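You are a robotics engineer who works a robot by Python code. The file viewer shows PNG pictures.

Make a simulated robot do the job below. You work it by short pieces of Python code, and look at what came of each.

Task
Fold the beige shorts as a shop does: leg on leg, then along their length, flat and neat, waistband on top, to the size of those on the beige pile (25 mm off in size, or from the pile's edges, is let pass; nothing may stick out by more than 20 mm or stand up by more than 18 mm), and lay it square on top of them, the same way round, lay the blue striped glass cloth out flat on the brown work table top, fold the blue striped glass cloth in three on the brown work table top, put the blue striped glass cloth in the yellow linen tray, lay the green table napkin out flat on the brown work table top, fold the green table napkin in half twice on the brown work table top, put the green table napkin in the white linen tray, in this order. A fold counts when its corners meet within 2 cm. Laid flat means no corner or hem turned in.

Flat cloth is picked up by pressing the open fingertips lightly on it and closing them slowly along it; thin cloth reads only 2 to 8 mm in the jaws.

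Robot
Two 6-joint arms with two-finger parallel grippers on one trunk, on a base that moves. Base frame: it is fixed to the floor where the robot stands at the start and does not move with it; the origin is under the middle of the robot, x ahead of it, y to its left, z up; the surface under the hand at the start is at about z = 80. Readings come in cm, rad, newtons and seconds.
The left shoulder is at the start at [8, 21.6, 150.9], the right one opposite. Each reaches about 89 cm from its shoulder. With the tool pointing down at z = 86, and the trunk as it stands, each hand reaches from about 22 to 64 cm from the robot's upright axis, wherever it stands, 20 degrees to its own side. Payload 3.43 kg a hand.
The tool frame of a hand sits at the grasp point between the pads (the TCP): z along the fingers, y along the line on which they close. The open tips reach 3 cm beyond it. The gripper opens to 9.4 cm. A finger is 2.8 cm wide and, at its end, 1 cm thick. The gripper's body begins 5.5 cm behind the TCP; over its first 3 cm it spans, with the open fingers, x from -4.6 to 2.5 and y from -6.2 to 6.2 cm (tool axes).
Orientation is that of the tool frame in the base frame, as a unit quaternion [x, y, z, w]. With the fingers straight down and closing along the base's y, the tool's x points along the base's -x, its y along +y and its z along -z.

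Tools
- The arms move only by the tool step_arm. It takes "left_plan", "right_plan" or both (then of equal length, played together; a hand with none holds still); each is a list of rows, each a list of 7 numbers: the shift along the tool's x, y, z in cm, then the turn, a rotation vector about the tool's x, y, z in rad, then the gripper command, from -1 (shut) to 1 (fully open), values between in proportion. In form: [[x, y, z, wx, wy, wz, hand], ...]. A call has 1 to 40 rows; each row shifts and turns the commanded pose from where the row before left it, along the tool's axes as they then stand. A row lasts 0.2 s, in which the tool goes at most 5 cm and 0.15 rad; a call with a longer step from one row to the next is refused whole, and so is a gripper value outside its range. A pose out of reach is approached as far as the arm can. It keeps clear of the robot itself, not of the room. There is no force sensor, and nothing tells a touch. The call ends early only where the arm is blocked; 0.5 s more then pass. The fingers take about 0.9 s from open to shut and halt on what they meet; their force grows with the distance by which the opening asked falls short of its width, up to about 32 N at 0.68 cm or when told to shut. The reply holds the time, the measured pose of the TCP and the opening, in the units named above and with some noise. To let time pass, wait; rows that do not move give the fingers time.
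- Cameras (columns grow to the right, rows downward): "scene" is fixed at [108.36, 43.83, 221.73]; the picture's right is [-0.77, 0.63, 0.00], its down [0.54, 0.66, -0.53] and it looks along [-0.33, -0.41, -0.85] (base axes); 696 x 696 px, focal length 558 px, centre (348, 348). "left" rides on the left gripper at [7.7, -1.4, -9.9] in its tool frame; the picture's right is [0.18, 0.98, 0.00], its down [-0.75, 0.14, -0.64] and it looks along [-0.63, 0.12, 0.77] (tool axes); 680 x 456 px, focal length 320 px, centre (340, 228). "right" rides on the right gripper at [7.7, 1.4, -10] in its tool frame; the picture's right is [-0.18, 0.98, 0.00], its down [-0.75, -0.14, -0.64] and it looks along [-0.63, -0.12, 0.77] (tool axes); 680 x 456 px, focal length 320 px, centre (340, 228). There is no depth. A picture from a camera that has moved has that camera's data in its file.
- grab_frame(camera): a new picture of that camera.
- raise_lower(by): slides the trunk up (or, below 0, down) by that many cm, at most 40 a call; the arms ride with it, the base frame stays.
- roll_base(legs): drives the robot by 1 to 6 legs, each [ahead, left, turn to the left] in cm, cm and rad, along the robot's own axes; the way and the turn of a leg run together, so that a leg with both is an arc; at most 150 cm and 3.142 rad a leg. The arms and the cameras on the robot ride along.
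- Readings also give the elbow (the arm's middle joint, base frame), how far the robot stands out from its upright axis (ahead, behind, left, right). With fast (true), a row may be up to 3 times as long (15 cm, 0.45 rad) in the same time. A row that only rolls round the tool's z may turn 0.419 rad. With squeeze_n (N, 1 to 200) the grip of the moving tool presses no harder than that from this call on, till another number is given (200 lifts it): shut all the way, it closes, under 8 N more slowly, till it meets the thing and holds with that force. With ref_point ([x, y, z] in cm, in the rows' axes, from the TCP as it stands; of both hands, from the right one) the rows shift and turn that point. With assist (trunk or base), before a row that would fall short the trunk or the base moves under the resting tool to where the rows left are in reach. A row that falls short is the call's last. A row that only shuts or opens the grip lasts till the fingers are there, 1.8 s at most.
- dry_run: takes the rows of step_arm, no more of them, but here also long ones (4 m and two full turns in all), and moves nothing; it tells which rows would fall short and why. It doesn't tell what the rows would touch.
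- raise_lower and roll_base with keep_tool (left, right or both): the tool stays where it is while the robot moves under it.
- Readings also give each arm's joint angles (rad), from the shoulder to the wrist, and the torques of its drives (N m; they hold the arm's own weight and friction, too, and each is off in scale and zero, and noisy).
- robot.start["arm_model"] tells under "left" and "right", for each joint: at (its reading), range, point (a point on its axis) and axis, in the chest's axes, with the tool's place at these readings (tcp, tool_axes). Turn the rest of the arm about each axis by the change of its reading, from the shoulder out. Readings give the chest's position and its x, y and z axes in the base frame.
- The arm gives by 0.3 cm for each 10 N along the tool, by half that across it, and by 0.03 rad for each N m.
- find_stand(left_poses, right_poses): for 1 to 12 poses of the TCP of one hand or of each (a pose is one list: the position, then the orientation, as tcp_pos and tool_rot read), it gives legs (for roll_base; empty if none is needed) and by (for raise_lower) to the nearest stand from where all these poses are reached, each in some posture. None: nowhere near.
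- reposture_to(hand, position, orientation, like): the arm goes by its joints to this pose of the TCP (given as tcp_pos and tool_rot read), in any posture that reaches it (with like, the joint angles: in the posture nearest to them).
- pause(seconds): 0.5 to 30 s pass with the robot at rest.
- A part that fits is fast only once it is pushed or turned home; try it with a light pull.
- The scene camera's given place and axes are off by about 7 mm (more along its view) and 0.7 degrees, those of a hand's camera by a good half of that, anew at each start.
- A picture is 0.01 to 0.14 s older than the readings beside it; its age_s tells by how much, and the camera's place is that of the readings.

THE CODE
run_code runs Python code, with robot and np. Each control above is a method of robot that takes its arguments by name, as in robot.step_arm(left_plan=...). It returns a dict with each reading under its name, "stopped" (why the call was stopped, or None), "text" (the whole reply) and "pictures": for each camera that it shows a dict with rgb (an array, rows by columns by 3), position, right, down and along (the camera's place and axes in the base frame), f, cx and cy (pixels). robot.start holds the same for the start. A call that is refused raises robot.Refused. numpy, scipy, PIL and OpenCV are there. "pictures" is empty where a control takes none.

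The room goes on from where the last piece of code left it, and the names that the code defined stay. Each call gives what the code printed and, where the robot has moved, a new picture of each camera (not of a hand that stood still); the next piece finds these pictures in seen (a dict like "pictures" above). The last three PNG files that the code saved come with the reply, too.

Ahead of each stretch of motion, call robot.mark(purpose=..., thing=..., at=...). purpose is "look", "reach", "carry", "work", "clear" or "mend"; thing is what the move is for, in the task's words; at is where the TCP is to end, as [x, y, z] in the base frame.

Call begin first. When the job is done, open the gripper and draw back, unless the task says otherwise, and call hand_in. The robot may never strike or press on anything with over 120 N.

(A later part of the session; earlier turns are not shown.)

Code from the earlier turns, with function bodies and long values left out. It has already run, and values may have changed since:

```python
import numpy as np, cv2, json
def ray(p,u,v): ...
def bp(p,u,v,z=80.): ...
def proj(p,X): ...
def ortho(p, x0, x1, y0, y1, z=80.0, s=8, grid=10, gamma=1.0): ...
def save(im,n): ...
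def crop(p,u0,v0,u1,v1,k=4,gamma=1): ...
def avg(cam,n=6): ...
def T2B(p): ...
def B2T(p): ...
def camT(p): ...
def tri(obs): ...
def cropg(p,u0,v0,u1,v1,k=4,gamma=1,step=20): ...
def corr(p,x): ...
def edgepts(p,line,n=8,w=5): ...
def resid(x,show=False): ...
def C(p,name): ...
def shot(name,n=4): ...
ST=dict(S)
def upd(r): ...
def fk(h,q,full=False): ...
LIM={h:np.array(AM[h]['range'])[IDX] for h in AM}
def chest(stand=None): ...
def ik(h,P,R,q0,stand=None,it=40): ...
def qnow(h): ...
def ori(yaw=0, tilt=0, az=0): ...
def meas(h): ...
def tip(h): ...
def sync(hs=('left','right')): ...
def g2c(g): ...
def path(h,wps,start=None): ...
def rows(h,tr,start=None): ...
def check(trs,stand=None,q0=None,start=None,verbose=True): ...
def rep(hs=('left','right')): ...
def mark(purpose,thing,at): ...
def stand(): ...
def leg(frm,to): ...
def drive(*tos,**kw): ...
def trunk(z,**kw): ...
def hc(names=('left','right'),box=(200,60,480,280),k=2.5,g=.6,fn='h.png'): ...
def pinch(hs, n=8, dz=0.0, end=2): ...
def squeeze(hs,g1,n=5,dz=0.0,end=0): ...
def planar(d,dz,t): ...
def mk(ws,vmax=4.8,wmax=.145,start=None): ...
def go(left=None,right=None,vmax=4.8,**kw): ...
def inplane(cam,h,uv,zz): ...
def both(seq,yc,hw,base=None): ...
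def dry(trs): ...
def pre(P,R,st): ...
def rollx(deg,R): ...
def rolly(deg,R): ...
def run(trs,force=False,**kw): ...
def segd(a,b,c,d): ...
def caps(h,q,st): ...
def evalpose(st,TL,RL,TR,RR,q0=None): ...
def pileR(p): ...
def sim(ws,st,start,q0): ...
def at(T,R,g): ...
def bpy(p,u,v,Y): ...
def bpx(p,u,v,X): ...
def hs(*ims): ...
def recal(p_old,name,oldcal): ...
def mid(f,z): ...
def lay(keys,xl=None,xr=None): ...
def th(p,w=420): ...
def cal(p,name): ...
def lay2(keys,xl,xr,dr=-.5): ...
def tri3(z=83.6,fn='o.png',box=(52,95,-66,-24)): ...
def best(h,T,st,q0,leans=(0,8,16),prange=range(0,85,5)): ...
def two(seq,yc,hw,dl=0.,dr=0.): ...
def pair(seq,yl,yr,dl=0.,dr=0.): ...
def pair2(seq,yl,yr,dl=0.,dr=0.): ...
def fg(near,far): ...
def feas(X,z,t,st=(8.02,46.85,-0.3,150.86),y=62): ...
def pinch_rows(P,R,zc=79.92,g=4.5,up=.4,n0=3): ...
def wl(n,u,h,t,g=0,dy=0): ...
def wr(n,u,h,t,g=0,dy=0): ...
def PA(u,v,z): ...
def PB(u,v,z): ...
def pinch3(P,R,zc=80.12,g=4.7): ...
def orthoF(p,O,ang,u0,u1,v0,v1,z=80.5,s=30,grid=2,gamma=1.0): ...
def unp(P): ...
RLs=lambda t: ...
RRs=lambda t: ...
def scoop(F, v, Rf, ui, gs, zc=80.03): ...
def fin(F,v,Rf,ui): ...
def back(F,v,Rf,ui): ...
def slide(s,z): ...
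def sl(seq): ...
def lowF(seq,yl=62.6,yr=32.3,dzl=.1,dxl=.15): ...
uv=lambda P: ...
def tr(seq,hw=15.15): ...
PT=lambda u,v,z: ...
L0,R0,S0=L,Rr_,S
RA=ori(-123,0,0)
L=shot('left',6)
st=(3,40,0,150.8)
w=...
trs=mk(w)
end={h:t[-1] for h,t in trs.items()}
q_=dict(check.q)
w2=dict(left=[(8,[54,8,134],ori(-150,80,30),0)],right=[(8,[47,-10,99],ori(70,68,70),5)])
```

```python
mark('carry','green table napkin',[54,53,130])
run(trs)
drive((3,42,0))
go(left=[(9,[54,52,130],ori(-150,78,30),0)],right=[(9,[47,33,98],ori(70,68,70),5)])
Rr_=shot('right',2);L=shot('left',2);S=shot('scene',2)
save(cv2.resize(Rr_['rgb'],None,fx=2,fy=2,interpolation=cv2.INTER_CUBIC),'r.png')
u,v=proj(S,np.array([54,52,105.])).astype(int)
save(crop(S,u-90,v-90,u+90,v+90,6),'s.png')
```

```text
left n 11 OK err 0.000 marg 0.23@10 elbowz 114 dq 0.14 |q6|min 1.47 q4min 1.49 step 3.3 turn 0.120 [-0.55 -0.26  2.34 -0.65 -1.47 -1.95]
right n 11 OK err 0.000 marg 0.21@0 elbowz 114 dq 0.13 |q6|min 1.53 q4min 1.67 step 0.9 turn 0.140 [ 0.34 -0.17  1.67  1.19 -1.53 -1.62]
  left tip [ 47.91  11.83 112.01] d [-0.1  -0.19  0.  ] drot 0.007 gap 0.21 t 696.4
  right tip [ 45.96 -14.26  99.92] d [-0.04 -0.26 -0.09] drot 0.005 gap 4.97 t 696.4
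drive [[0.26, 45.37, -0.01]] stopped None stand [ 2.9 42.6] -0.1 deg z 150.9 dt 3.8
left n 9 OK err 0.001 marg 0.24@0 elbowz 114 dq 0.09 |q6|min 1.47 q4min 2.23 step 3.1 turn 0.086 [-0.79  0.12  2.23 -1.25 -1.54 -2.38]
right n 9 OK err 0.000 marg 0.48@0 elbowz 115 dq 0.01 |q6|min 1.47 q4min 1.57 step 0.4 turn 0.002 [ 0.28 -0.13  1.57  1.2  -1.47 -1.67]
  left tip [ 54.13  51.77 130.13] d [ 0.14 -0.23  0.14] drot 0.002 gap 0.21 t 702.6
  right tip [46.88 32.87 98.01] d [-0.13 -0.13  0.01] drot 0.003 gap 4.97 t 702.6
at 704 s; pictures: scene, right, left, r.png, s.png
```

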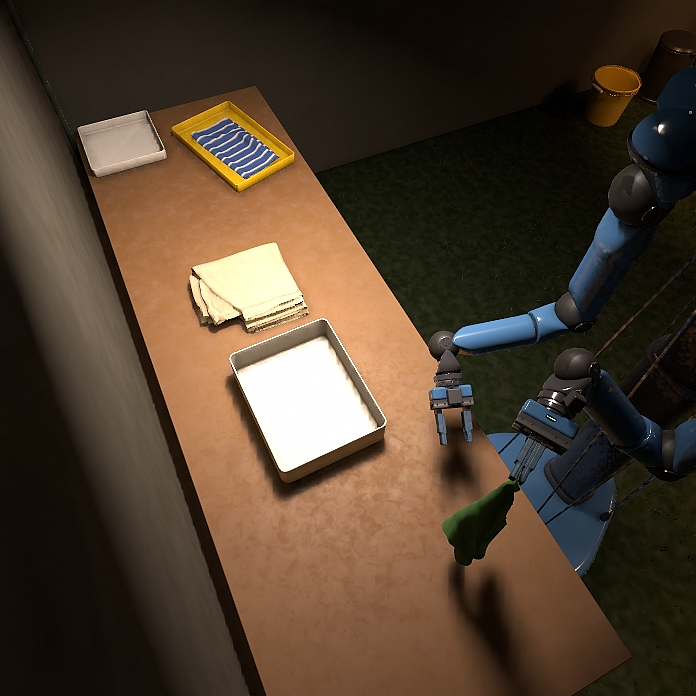

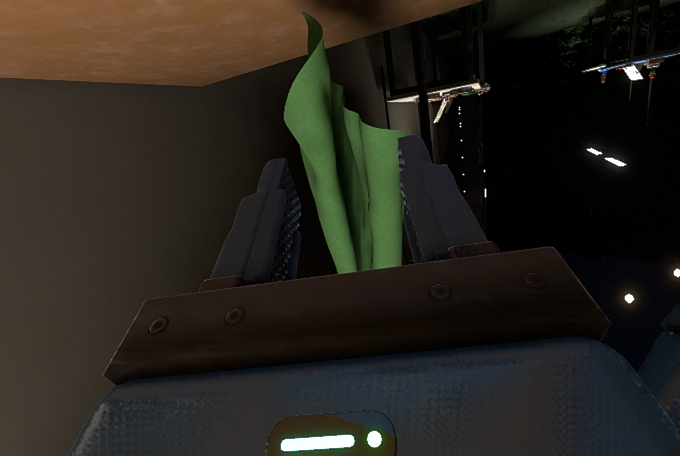

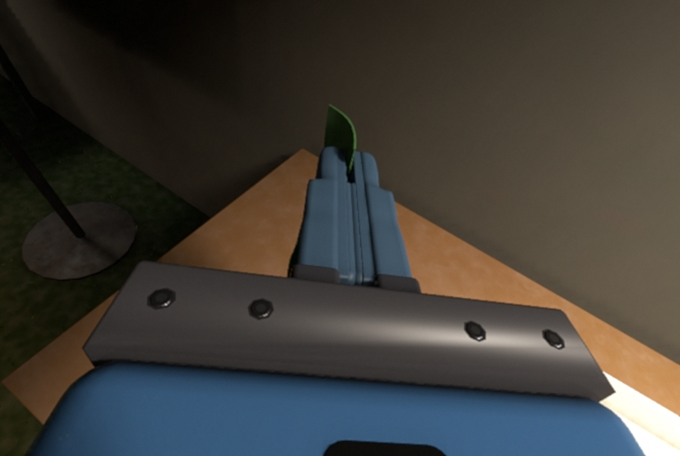

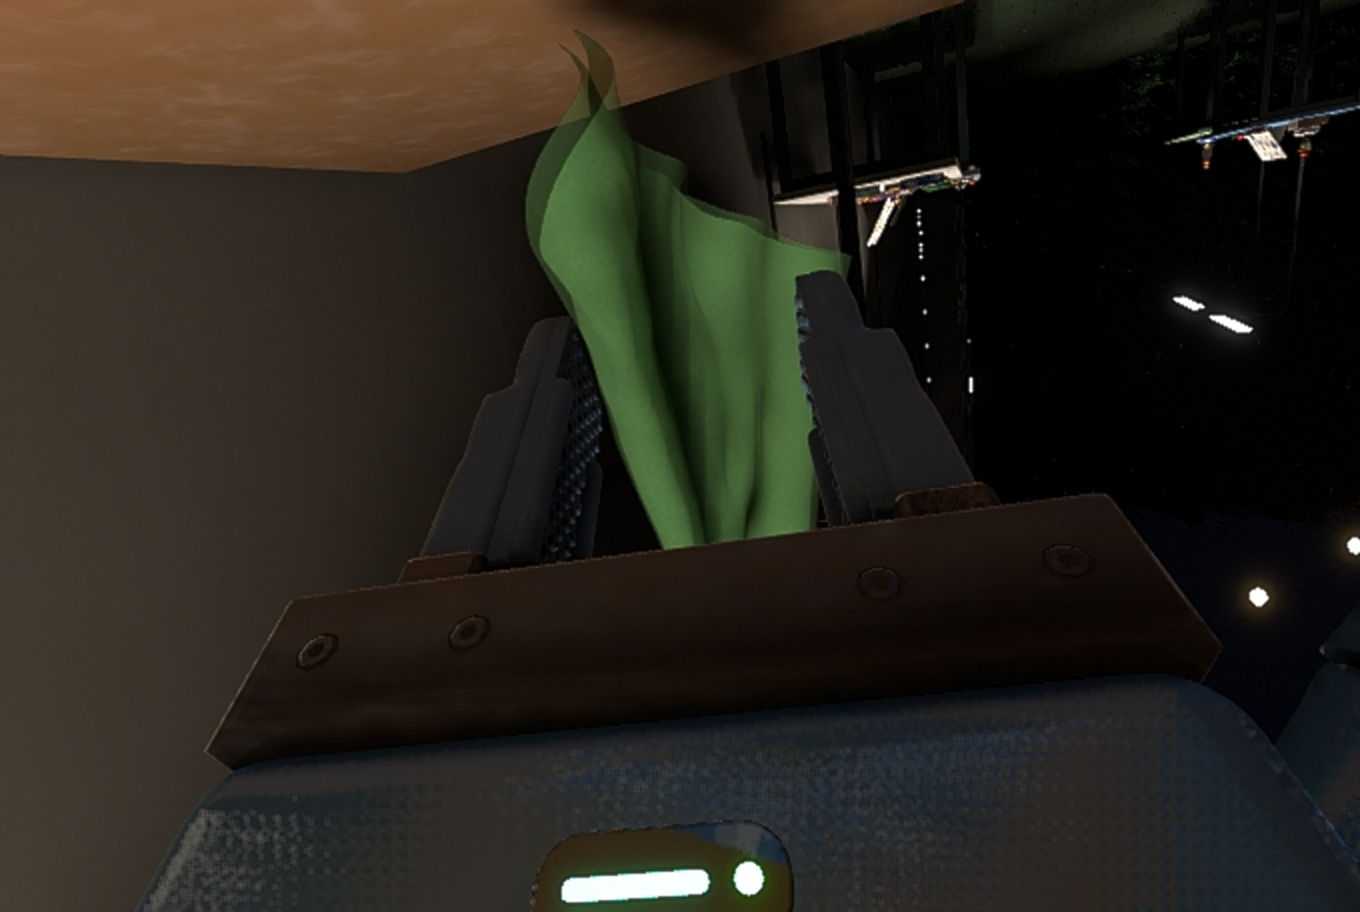

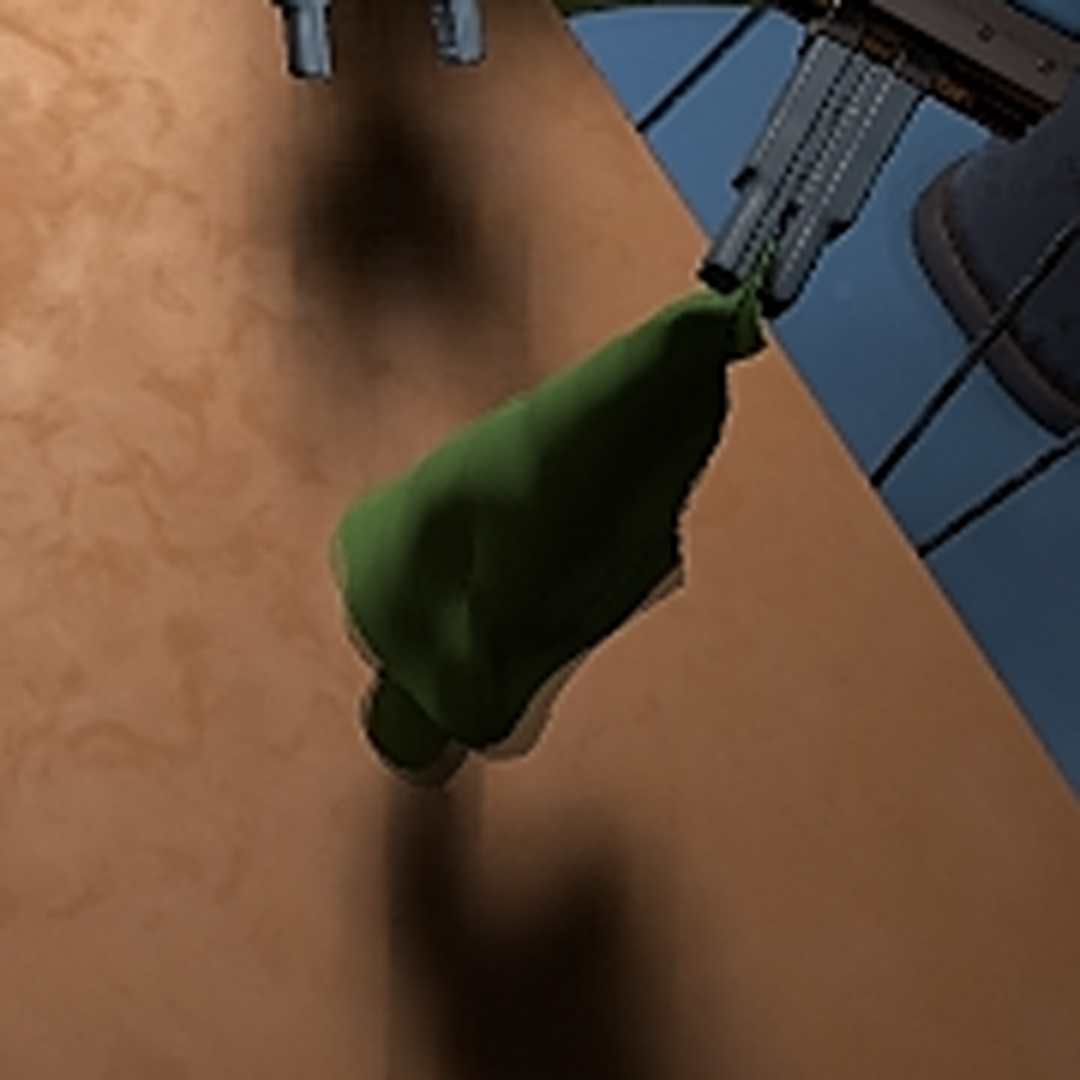

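```python
ims=[];Rs_=[];Ss_=[]
for i in range(3):
    Rr_=shot('right',1);S=shot('scene',1);Rs_.append(Rr_);Ss_.append(S)
    ims.append(cropg(Rr_,260,0,460,280,3,.7,20))
save(np.hstack(ims),'r.png')
save(cropg(S,430,470,540,580,9,.6,10),'s.png')
print(Rr_['position'],S['position'],ST['t'])
```

```text
[40.47243492 18.96078956 95.60274221] [ 95.10429381  66.92944323 220.1937565 ] 702.6
at 707 s; pictures: r.png, s.png
```

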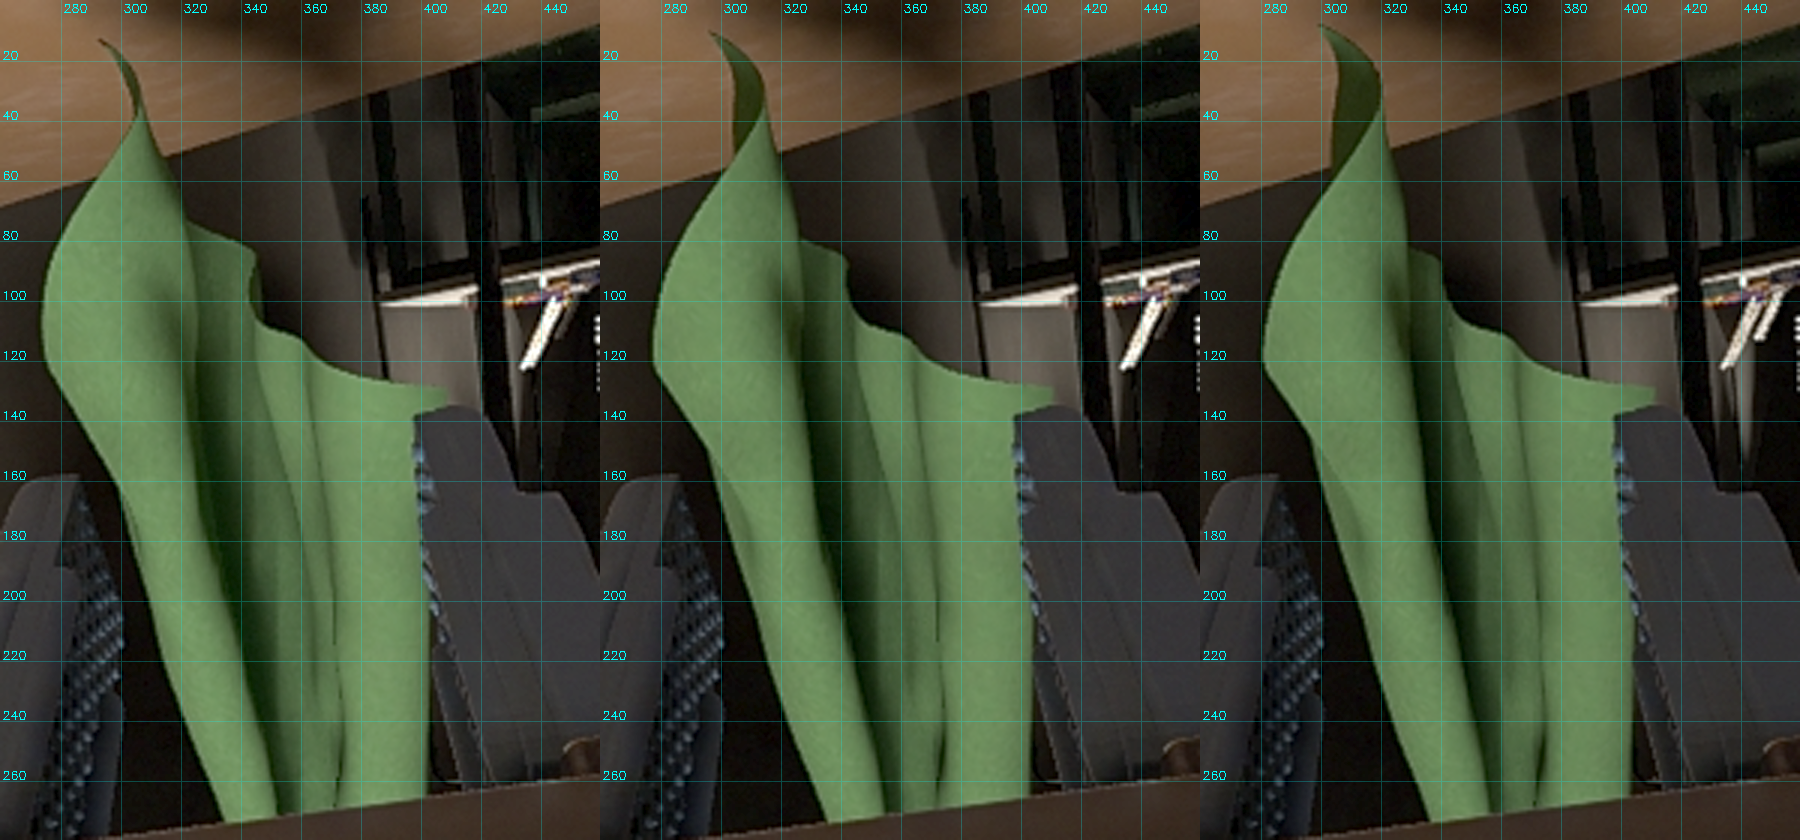

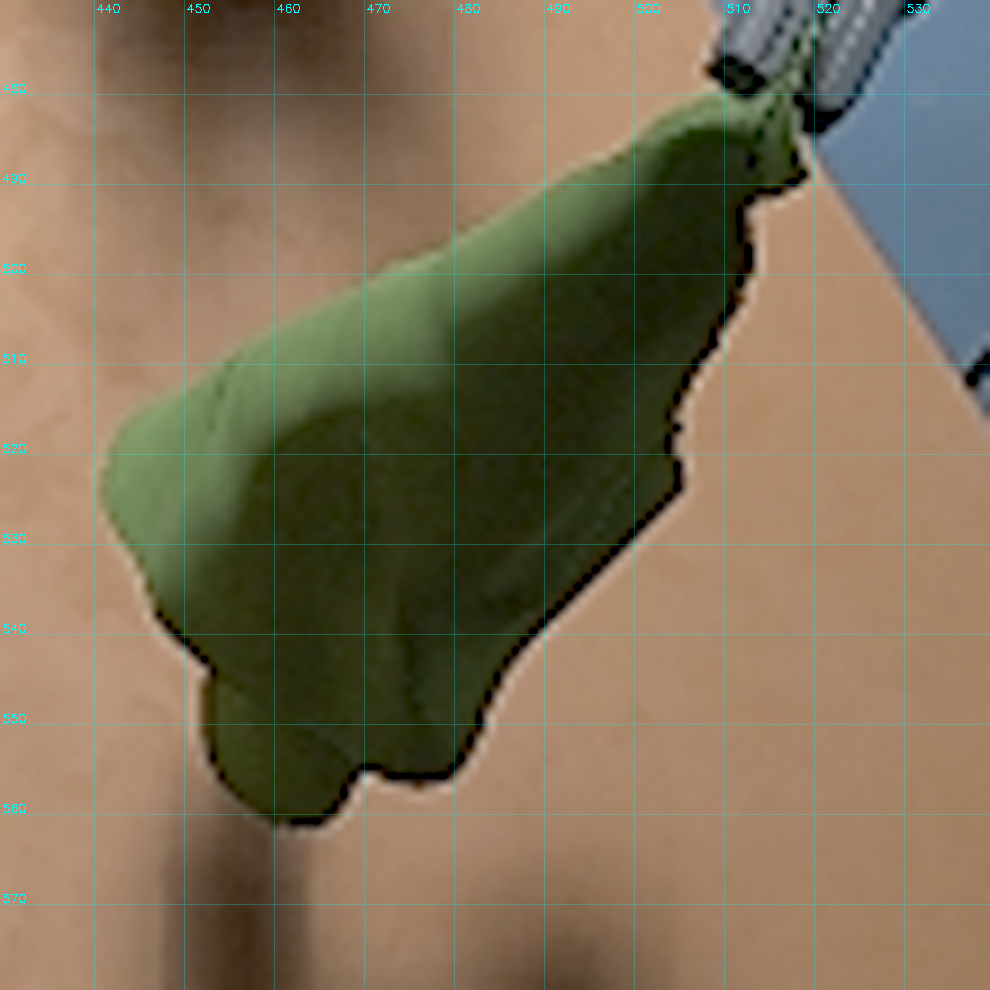

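```python
Rr_=Rs_[-1];S=Ss_[-1]
print('D',tri([(Rr_,411,129),(S,505,523.5)]))
print('hem pts',tri([(Rr_,362,113),(S,483,548)]), tri([(Rr_,338,86),(S,478,556)]), tri([(Rr_,380,125),(S,490,538)]))
print('tail',tri([(Rr_,300,8),(S,453,552)]))
# epipolar lines of right-picture points in scene
im=cropg(S,430,470,540,580,9,.6,10)
for (u,v),c in (((411,129),(255,0,0)),((380,125),(255,255,0)),((362,113),(255,0,255)),((338,86),(0,0,255)),((300,8),(255,255,255)),((403,260),(255,128,0))):
    o,d=ray(Rr_,u,v);d=d/np.linalg.norm(d)
    for t in range(24,50,2):
        P=o+d*t;q=proj(S,P);x,y=int((q[0]-430+.5)*9),int((q[1]-470+.5)*9);cv2.circle(im,(x,y),2,c,-1)
        if t%4==0: cv2.putText(im,'%.0f,%.0f,%.0f'%tuple(P),(x+3,y),0,.35,c,1)
save(im,'s.png')
```

```text
D (array([47.49, 53.21, 97.45]), array([0.5, 0.5]))
hem pts (array([53.52, 55.24, 94.85]), array([0.18, 0.18])) (array([55.2 , 55.58, 91.71]), array([0.98, 0.98])) (array([51.42, 54.31, 96.42]), array([0.1, 0.1]))
tail (array([56.97, 51.83, 84.2 ]), array([0.3, 0.3]))
at 707 s; pictures: s.png
```

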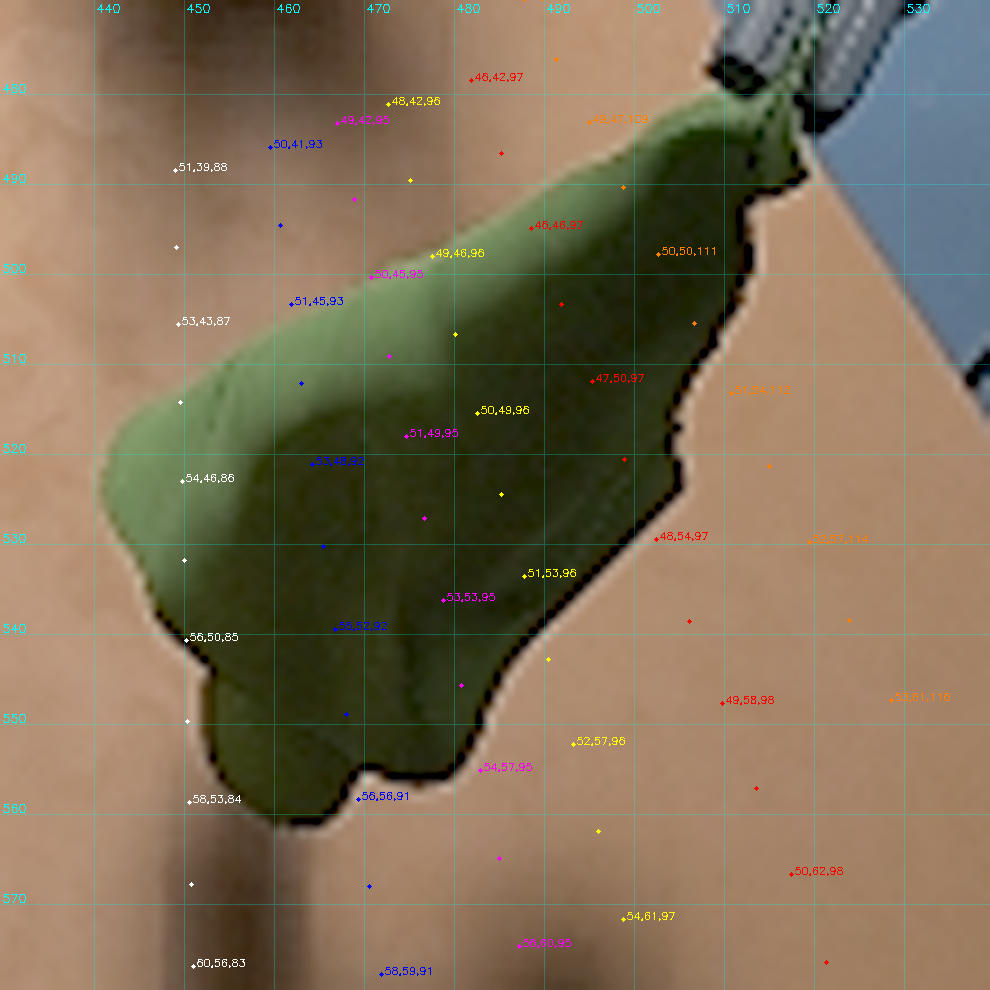

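```python
RD=ori(28,72,28);TD=np.array([50.7,54.2,98.4])
w=dict(right=[(4,[42.5,41,100],ori(50,70,50),5.5),(4,TD-9*RD[:,2],RD,6)])
trs=mk(w);check(trs);dry(trs)
e_,q2=sim(dict(right=[(4,TD,RD,6)]),(2.9,42.6,-.1,150.9),{h:t[-1] for h,t in trs.items()},dict(check.q))
mark('reach','green table napkin',TD-3*RD[:,2])
run(trs)
ims=[];Rs_=[];Ss_=[]
for i in range(2):
    Rr_=shot('right',1);S=shot('scene',1);Rs_.append(Rr_);Ss_.append(S)
    ims.append(cropg(Rr_,220,0,480,280,3,.7,20))
save(np.hstack(ims),'r.png')
save(cropg(S,440,460,560,580,8,.6,10),'s.png')
```

```text
right n 8 OK err 0.001 marg 0.62@0 elbowz 115 dq 1.33 |q6|min 0.19 q4min 1.64 step 3.3 turn 0.112 [-0.98 -0.34  1.81 -1.11 -0.52  1.22]
right hand would fall short: row 6 (row 6: the arm can't take that pose from this posture; short by 0.7 cm and 0.017 rad; another posture of the arm reaches the last pose; with assist the robot looks for a place from which the rows are in reach)
right n 4 OK err 0.000 marg 0.80@0 elbowz 114 dq 0.10 |q6|min 0.38 q4min 1.52 step 3.1 turn 0.000 [-0.85 -0.11  1.52 -1.12 -0.38  1.21]
right n 8 OK err 0.001 marg 0.62@0 elbowz 115 dq 1.33 |q6|min 0.19 q4min 1.64 step 3.3 turn 0.112 [-0.98 -0.34  1.81 -1.11 -0.52  1.22]
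right hand would fall short: row 6 (row 6: the arm can't take that pose from this posture; short by 0.7 cm and 0.017 rad; another posture of the arm reaches the last pose; with assist the robot looks for a place from which the rows are in reach)
Traceback (most recent call last):
  File "code241", line 7, in <module>
    run(trs)
    ~~~^^^^^
  File "code55", line 7, in run
    if 'every row is in reach' not in d and not force: print(d);raise Exception('dry run')
                                                                ^^^^^^^^^^^^^^^^^^^^^^^^^^
Exception: dry run
at 707 s; pictures: scene
```

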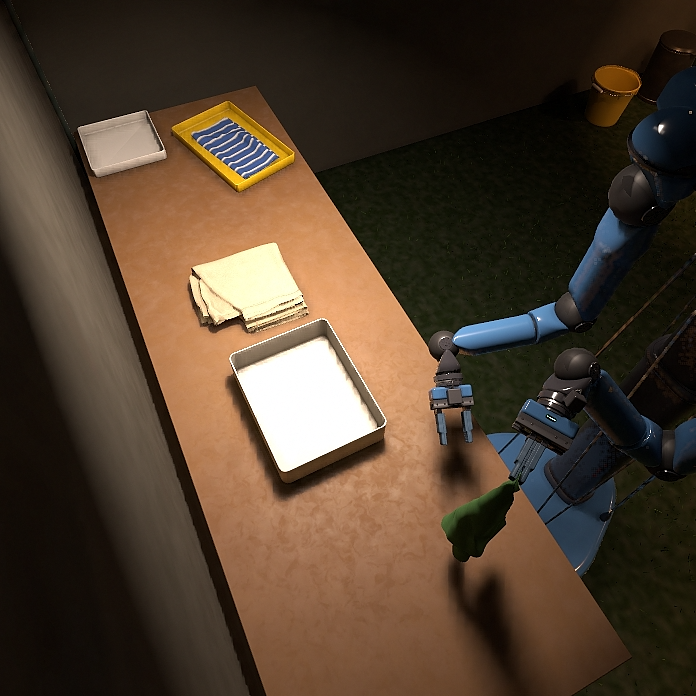

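```python
q0={h:qnow(h) for h in('left','right')}
for az,t in ((28,50),(28,58),(35,60),(40,62),(40,68),(45,68),(45,72)):
    RD=ori(az,t,az)
    w=dict(right=[(4,[43,40,101],ori((az+70)/2,(t+68)/2,(az+70)/2),5.5),(4,TD-9*RD[:,2],RD,6),(4,TD,RD,6)])
    print(az,t);trs=mk(w);check(trs)
print(LIM['right'])
```

```text
28 50
right n 12 OK err 0.001 marg 0.47@5 elbowz 114 dq 0.51 |q6|min 0.72 q4min 1.67 step 3.7 turn 0.115 [-0.8  -0.03  1.69 -0.32 -0.83  0.43]
28 58
right n 12 OK err 0.001 marg 0.53@5 elbowz 114 dq 0.66 |q6|min 0.57 q4min 1.65 step 3.4 turn 0.109 [-0.82 -0.08  1.65 -0.48 -0.64  0.57]
35 60
right n 12 OK err 0.001 marg 0.54@5 elbowz 114 dq 0.50 |q6|min 0.52 q4min 1.65 step 3.1 turn 0.091 [-0.75 -0.1   1.65 -0.24 -0.52  0.28]
40 62
right n 12 OK err 0.001 marg 0.57@5 elbowz 114 dq 0.42 |q6|min 0.45 q4min 1.64 step 3.0 turn 0.077 [-0.69 -0.11  1.64  0.01 -0.45 -0.01]
40 68
right n 12 OK err 0.001 marg 0.60@0 elbowz 114 dq 0.47 |q6|min 0.27 q4min 1.59 step 3.0 turn 0.076 [-0.69 -0.13  1.59  0.02 -0.27 -0.02]
45 68
right n 12 OK err 0.001 marg 0.60@0 elbowz 114 dq 0.28 |q6|min 0.31 q4min 1.58 step 3.0 turn 0.063 [-0.63 -0.12  1.58  0.49 -0.31 -0.52]
45 72
right n 12 OK err 0.001 marg 0.59@0 elbowz 114 dq 0.25 |q6|min 0.22 q4min 1.54 step 3.0 turn 0.064 [-0.63 -0.13  1.54  0.77 -0.22 -0.81]
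[[-1.8675   1.8675 ]
 [-1.15192  2.16421]
 [ 0.03491  2.56563]
 [-2.86234  2.86234]
 [-2.00713  2.00713]
 [-3.00197  3.00197]]
at 707 s; pictures: none, as the robot has not moved
```

```python
RD=ori(40,61,40);TD=np.array([50.4,54.5,98.3])
w=dict(right=[(4,[44,40,101],ori(55,64,55),5.5),(4,TD-8*RD[:,2],RD,6)])
mark('reach','green table napkin',TD-3*RD[:,2])
go(**w)
ims=[];Rs_=[];Ss_=[]
for i in range(2):
    Rr_=shot('right',1);S=shot('scene',1);Rs_.append(Rr_);Ss_.append(S)
    ims.append(cropg(Rr_,220,0,480,280,3,.7,20))
save(np.hstack(ims),'r.png')
save(cropg(S,440,460,560,580,8,.6,10),'s.png')
```

```text
right n 8 OK err 0.001 marg 0.60@5 elbowz 115 dq 0.42 |q6|min 0.56 q4min 1.64 step 3.5 turn 0.078 [-0.71 -0.31  1.95 -0.02 -0.57  0.02]
  right tip [ 44.89  49.93 102.01] d [-0.15 -0.07 -0.16] drot 0.005 gap 5.99 t 709.4
at 710 s; pictures: scene, right, r.png, s.png
```

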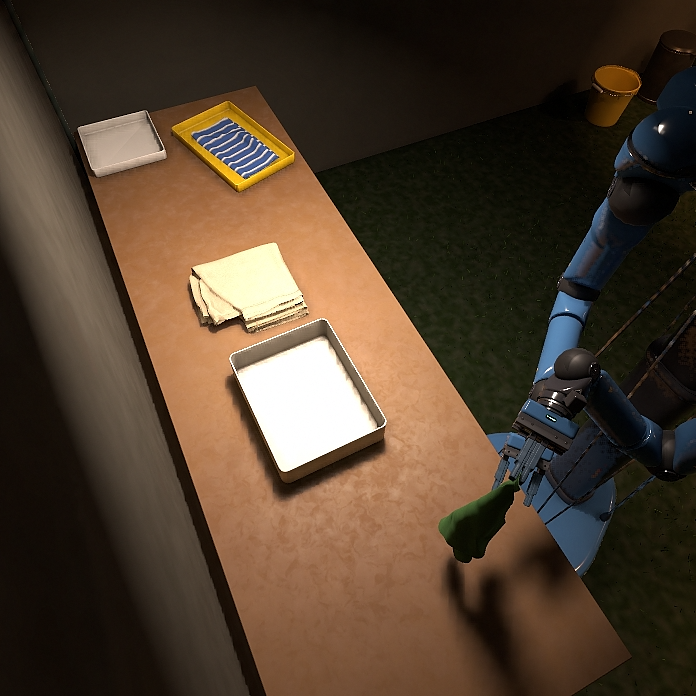

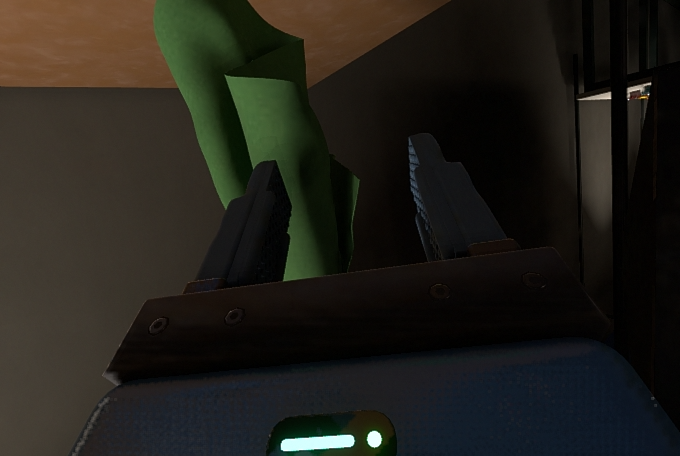

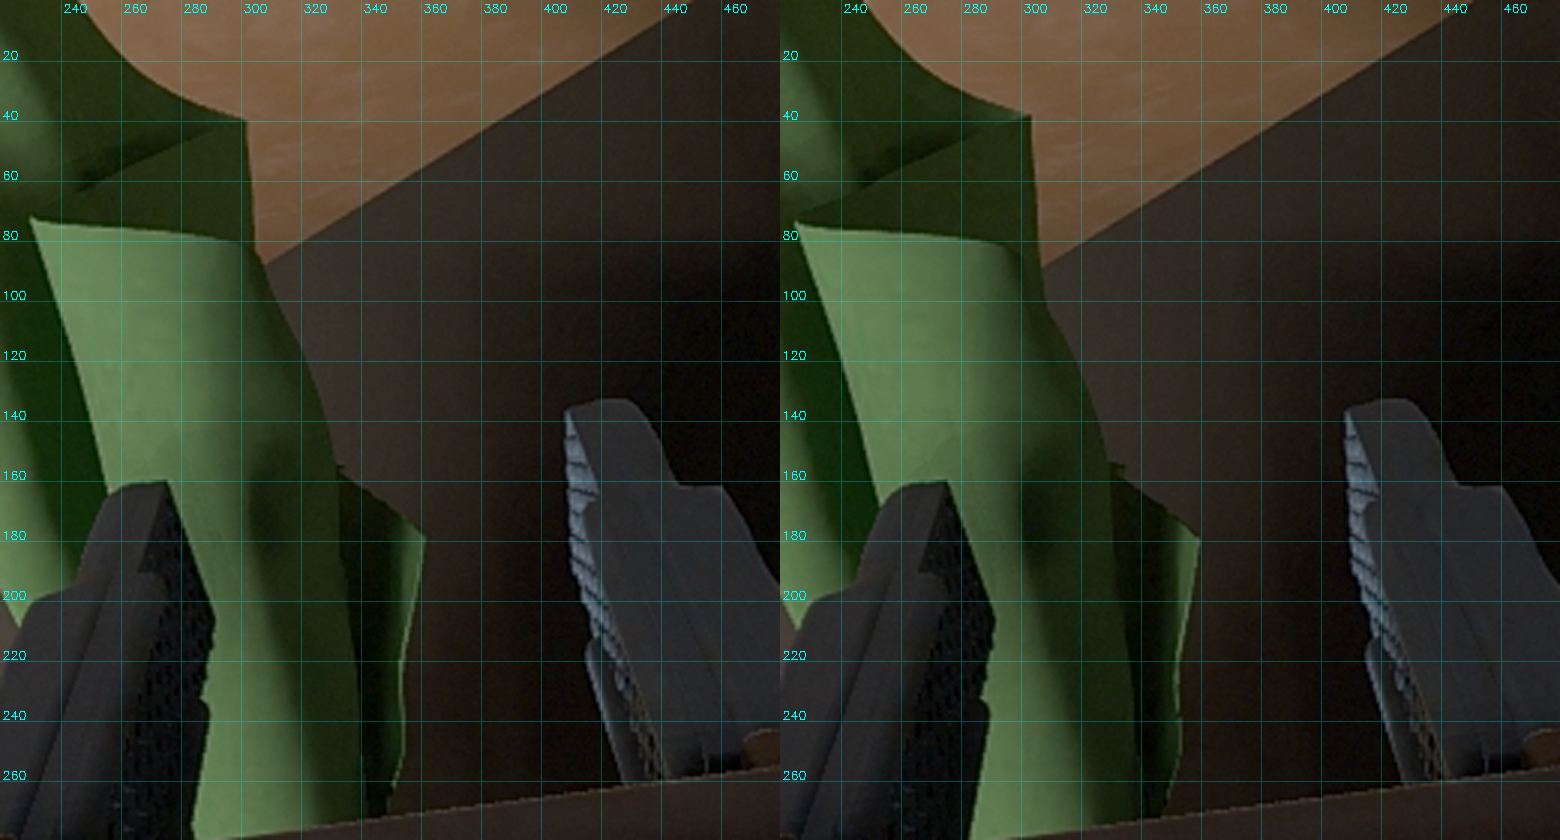

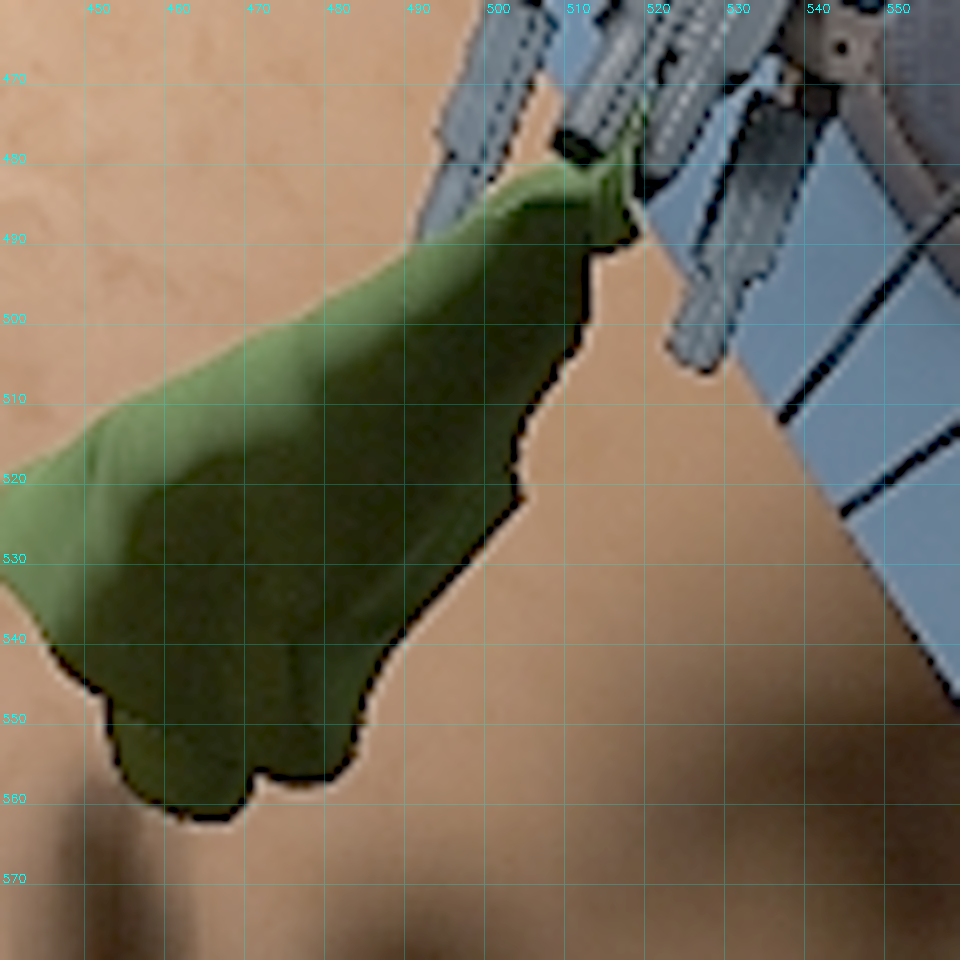

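```python
R2=Rs_[-1];S2=Ss_[-1]
Rprev=seen_prev if 'seen_prev' in globals() else None
print(R2['position'])
o1=np.array([40.47243492,18.96078956,95.60274221])
Dp=np.array([47.49,53.21,97.45])
print('proj old D',proj(R2,Dp),proj(R2,np.array([51.42,54.31,96.42])),proj(R2,np.array([53.52,55.24,94.85])))
for u,v in ((226,74),(359,179),(303,39),(290,80)):
    o,d=ray(R2,u,v);d=d/np.linalg.norm(d)
    print((u,v),[(o+d*t).round(1).tolist() for t in (14,16,18,20,24,28,32)])
# old ray through (411,129): passes approx from o1 through (48,54,97.5)
```

```text
[ 32.26026884  40.92325175 101.47789024]
proj old D [352.04764691  93.97430894] [328.33609001  94.38750131] [320.12697436  80.27796574]
(226, 74) [[44.9, 45.3, 97.4], [46.7, 45.9, 96.8], [48.5, 46.5, 96.2], [50.3, 47.2, 95.6], [53.9, 48.4, 94.4], [57.6, 49.7, 93.3], [61.2, 50.9, 92.1]]
(359, 179) [[43.3, 49.5, 102.1], [44.9, 50.8, 102.1], [46.4, 52.0, 102.2], [48.0, 53.2, 102.3], [51.2, 55.7, 102.5], [54.3, 58.1, 102.6], [57.5, 60.6, 102.8]]
(303, 39) [[43.3, 47.9, 96.6], [44.9, 48.9, 95.9], [46.5, 49.9, 95.2], [48.1, 50.9, 94.5], [51.3, 52.9, 93.1], [54.4, 54.9, 91.6], [57.6, 56.9, 90.2]]
(290, 80) [[44.1, 47.5, 97.8], [45.8, 48.4, 97.3], [47.5, 49.3, 96.8], [49.1, 50.3, 96.2], [52.5, 52.2, 95.2], [55.9, 54.0, 94.1], [59.3, 55.9, 93.1]]
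at 710 s; pictures: none, as the robot has not moved
```

```python
p,R=meas('right')
def campose(pic,p,R,p2,R2_):
    q=dict(pic);M=R2_@R.T
    q['position']=p2+M@(np.array(pic['position'])-p)
    for k in('right','down','along'): q[k]=M@np.array(pic[k])
    return q
Ro=ori(70,68,70);R1=campose(R2,p,R,np.array([46.88,32.87,98.01])-3*Ro[:,2],Ro);print(R1['position'])
print('D',tri([(R1,411,129),(R2,226,74)]))
for a in ((380,125),(370,120),(362,113),(350,109)):
    print(a,tri([(R1,*a),(R2,285,79)]),tri([(R1,*a),(R2,260,77)]))
print('hem up',[tri([(R1,403,v),(R2,254,164)]) for v in (160,175,190,205)])
print('B',tri([(R2,359,179),(S2,504.5,522)]))
```

```text
[40.49923726 18.93240334 95.55796351]
D (array([46.32, 45.78, 96.87]), array([0.03, 0.03]))
(380, 125) (array([50.19, 50.48, 96.05]), array([0.19, 0.19])) (array([49.67, 48.73, 96.07]), array([0.13, 0.13]))
(370, 120) (array([51.41, 51.18, 95.54]), array([0.07, 0.07])) (array([50.79, 49.27, 95.59]), array([0.01, 0.01]))
(362, 113) (array([52.47, 51.82, 94.95]), array([0.17, 0.17])) (array([51.74, 49.76, 95.04]), array([0.22, 0.22]))
(350, 109) (array([54.09, 52.71, 94.37]), array([0.25, 0.25])) (array([53.2 , 50.43, 94.51]), array([0.29, 0.29]))
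hem up [(array([47.58, 46.77, 99.99]), array([0.63, 0.63])), (array([ 47.6 ,  46.65, 100.62]), array([0.01, 0.01])), (array([ 47.55,  46.42, 101.25]), array([0.66, 0.66])), (array([ 47.44,  46.1 , 101.86]), array([1.31, 1.31]))]
B (array([ 48.72,  53.61, 102.33]), array([0.11, 0.11]))
at 710 s; pictures: none, as the robot has not moved
```

```python
RD=ori(44,67,44);TD=np.array([49.1,48.1,98.1])
w=dict(right=[(3,[42.3,46.6,102.6],ori(42,63,42),6),(3,[44.0,43.4,100.9],RD,5.5),(5,TD,RD,5)])
mark('reach','green table napkin',TD-3*RD[:,2])
go(**w)
ims=[];Rs_=[];Ss_=[]
for i in range(2):
    Rr_=shot('right',1);S=shot('scene',1);Rs_.append(Rr_);Ss_.append(S)
    ims.append(cropg(Rr_,220,0,480,280,3,.7,20))
save(np.hstack(ims),'r.png')
```

```text
right n 11 OK err 0.001 marg 0.54@2 elbowz 115 dq 0.28 |q6|min 0.39 q4min 1.70 step 2.1 turn 0.030 [-0.49 -0.25  1.7   0.73 -0.39 -0.81]
  right tip [49.08 48.05 97.89] d [-0.02 -0.04 -0.21] drot 0.002 gap 4.96 t 712.8
at 713 s; pictures: scene, right, r.png
```

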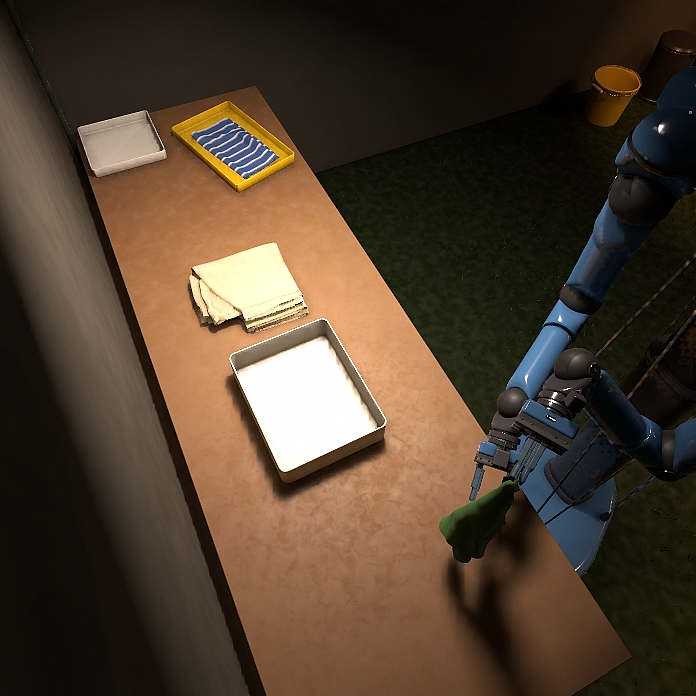

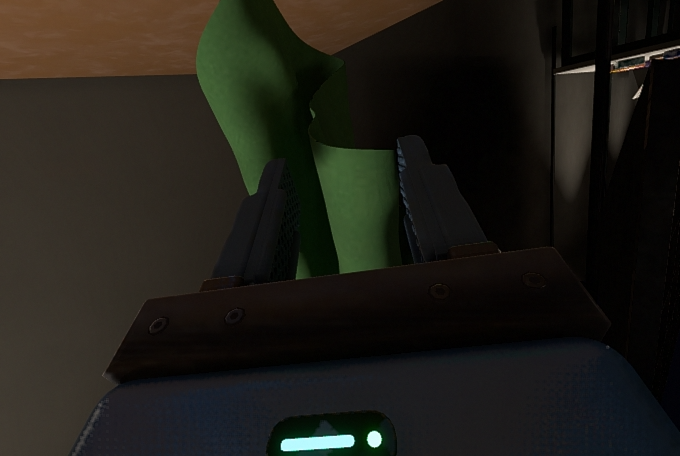

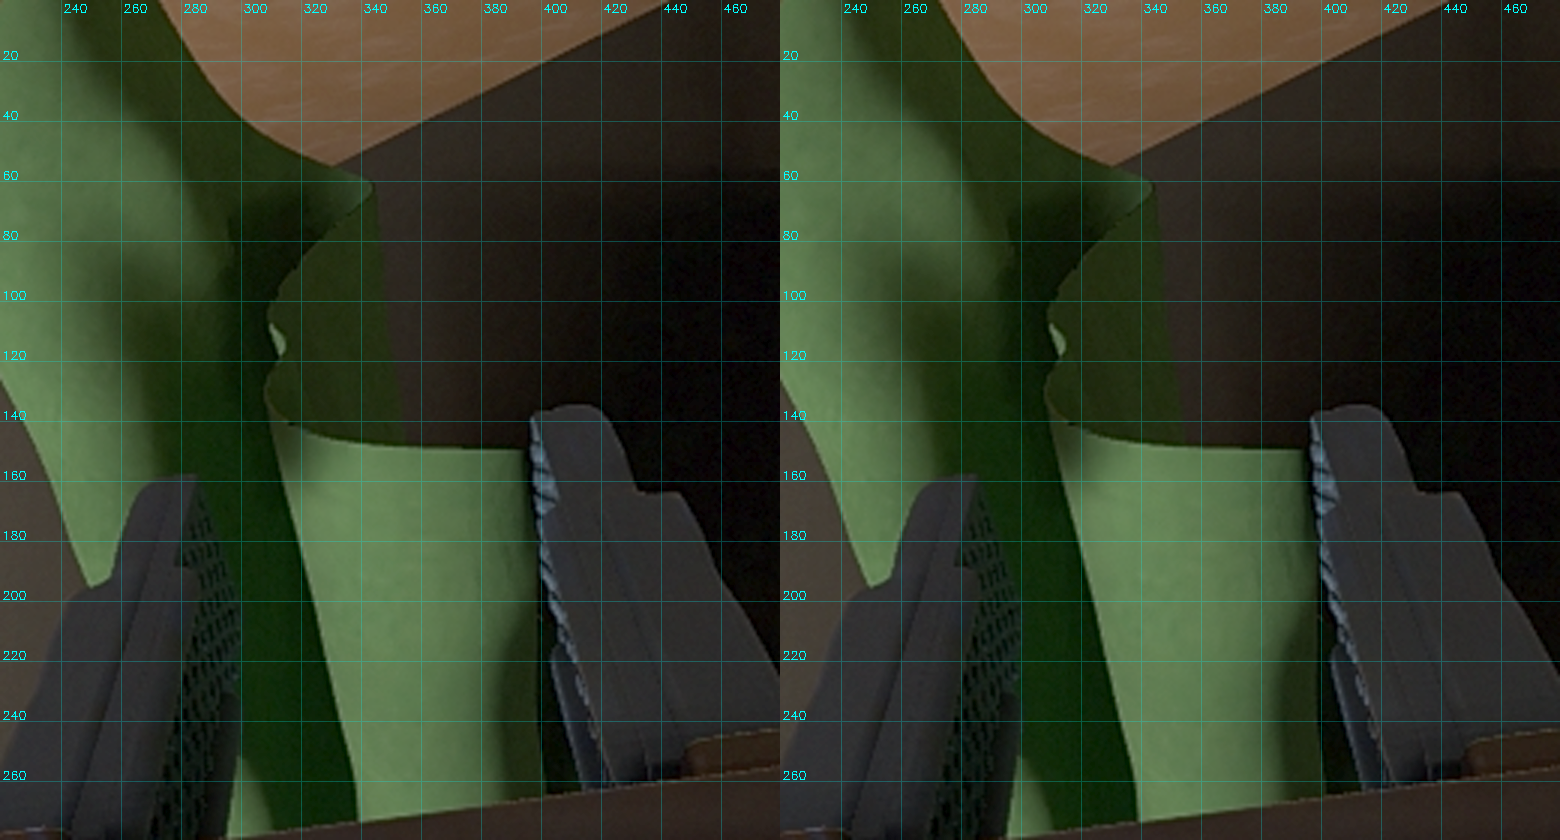

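```python
TD=TD+0.5*np.array([-.69,.72,0])
go(right=[(3,TD,RD,8),(2,TD,RD,8)])
ims=[];Rs_=[];Ss_=[]
for i in range(3):
    Rr_=shot('right',1);S=shot('scene',1);Rs_.append(Rr_);Ss_.append(S)
    ims.append(cropg(Rr_,230,20,470,280,2.5,.7,20))
save(np.hstack(ims),'r.png')
```

```text
right n 5 OK err 0.000 marg 0.87@2 elbowz 115 dq 0.02 |q6|min 0.37 q4min 1.70 step 0.2 turn 0.000 [-0.51 -0.25  1.7   0.7  -0.37 -0.77]
  right tip [48.65 48.34 97.98] d [-0.11 -0.13 -0.12] drot 0.001 gap 8.0 t 713.8
at 714 s; pictures: scene, right, r.png
```

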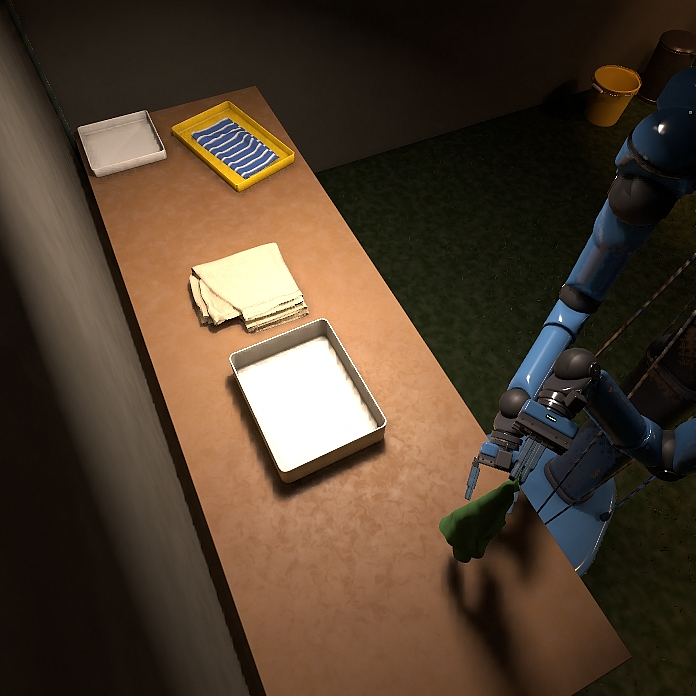

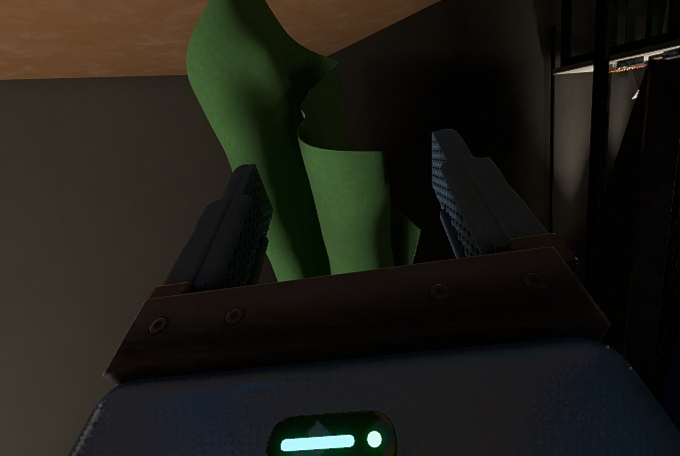

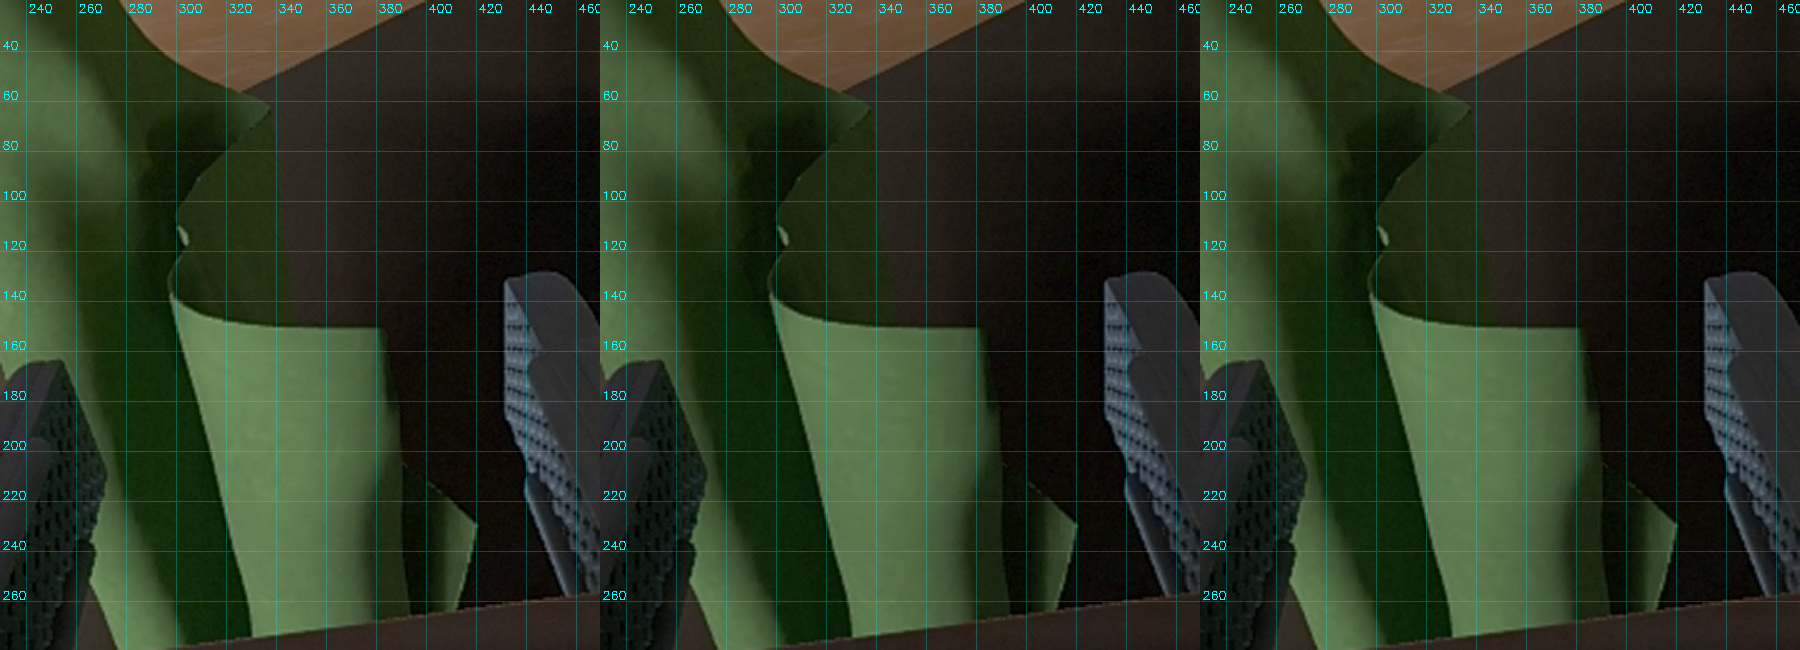

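```python
R3=shot('right',8);S3=shot('scene',8)
def enh(p,u0,v0,u1,v1,k=4,step=20,g=.5):
    q=dict(p);im=p['rgb'].astype(float);G=im[...,1];G=(G/G[v0:v1,u0:u1].max()).clip(0,1)**g*255
    m=(im[...,1]>1.12*im[...,0])
    out=np.stack([np.where(m,G*.9,G*.6),np.where(m,G,G*.4),np.where(m,G*.9,G*.4)],-1)
    q['rgb']=out.astype(np.uint8);return cropg(q,u0,v0,u1,v1,k,1,step)
save(enh(R3,170,0,450,280,4),'r3.png');save(enh(R2,140,0,420,280,4),'r2.png')
save(enh(S3,435,470,535,570,10,10),'s.png')
print(R3['position'])
```

```text
[36.83856318 38.66984678 95.87795725]
at 714 s; pictures: r3.png, r2.png, s.png
```

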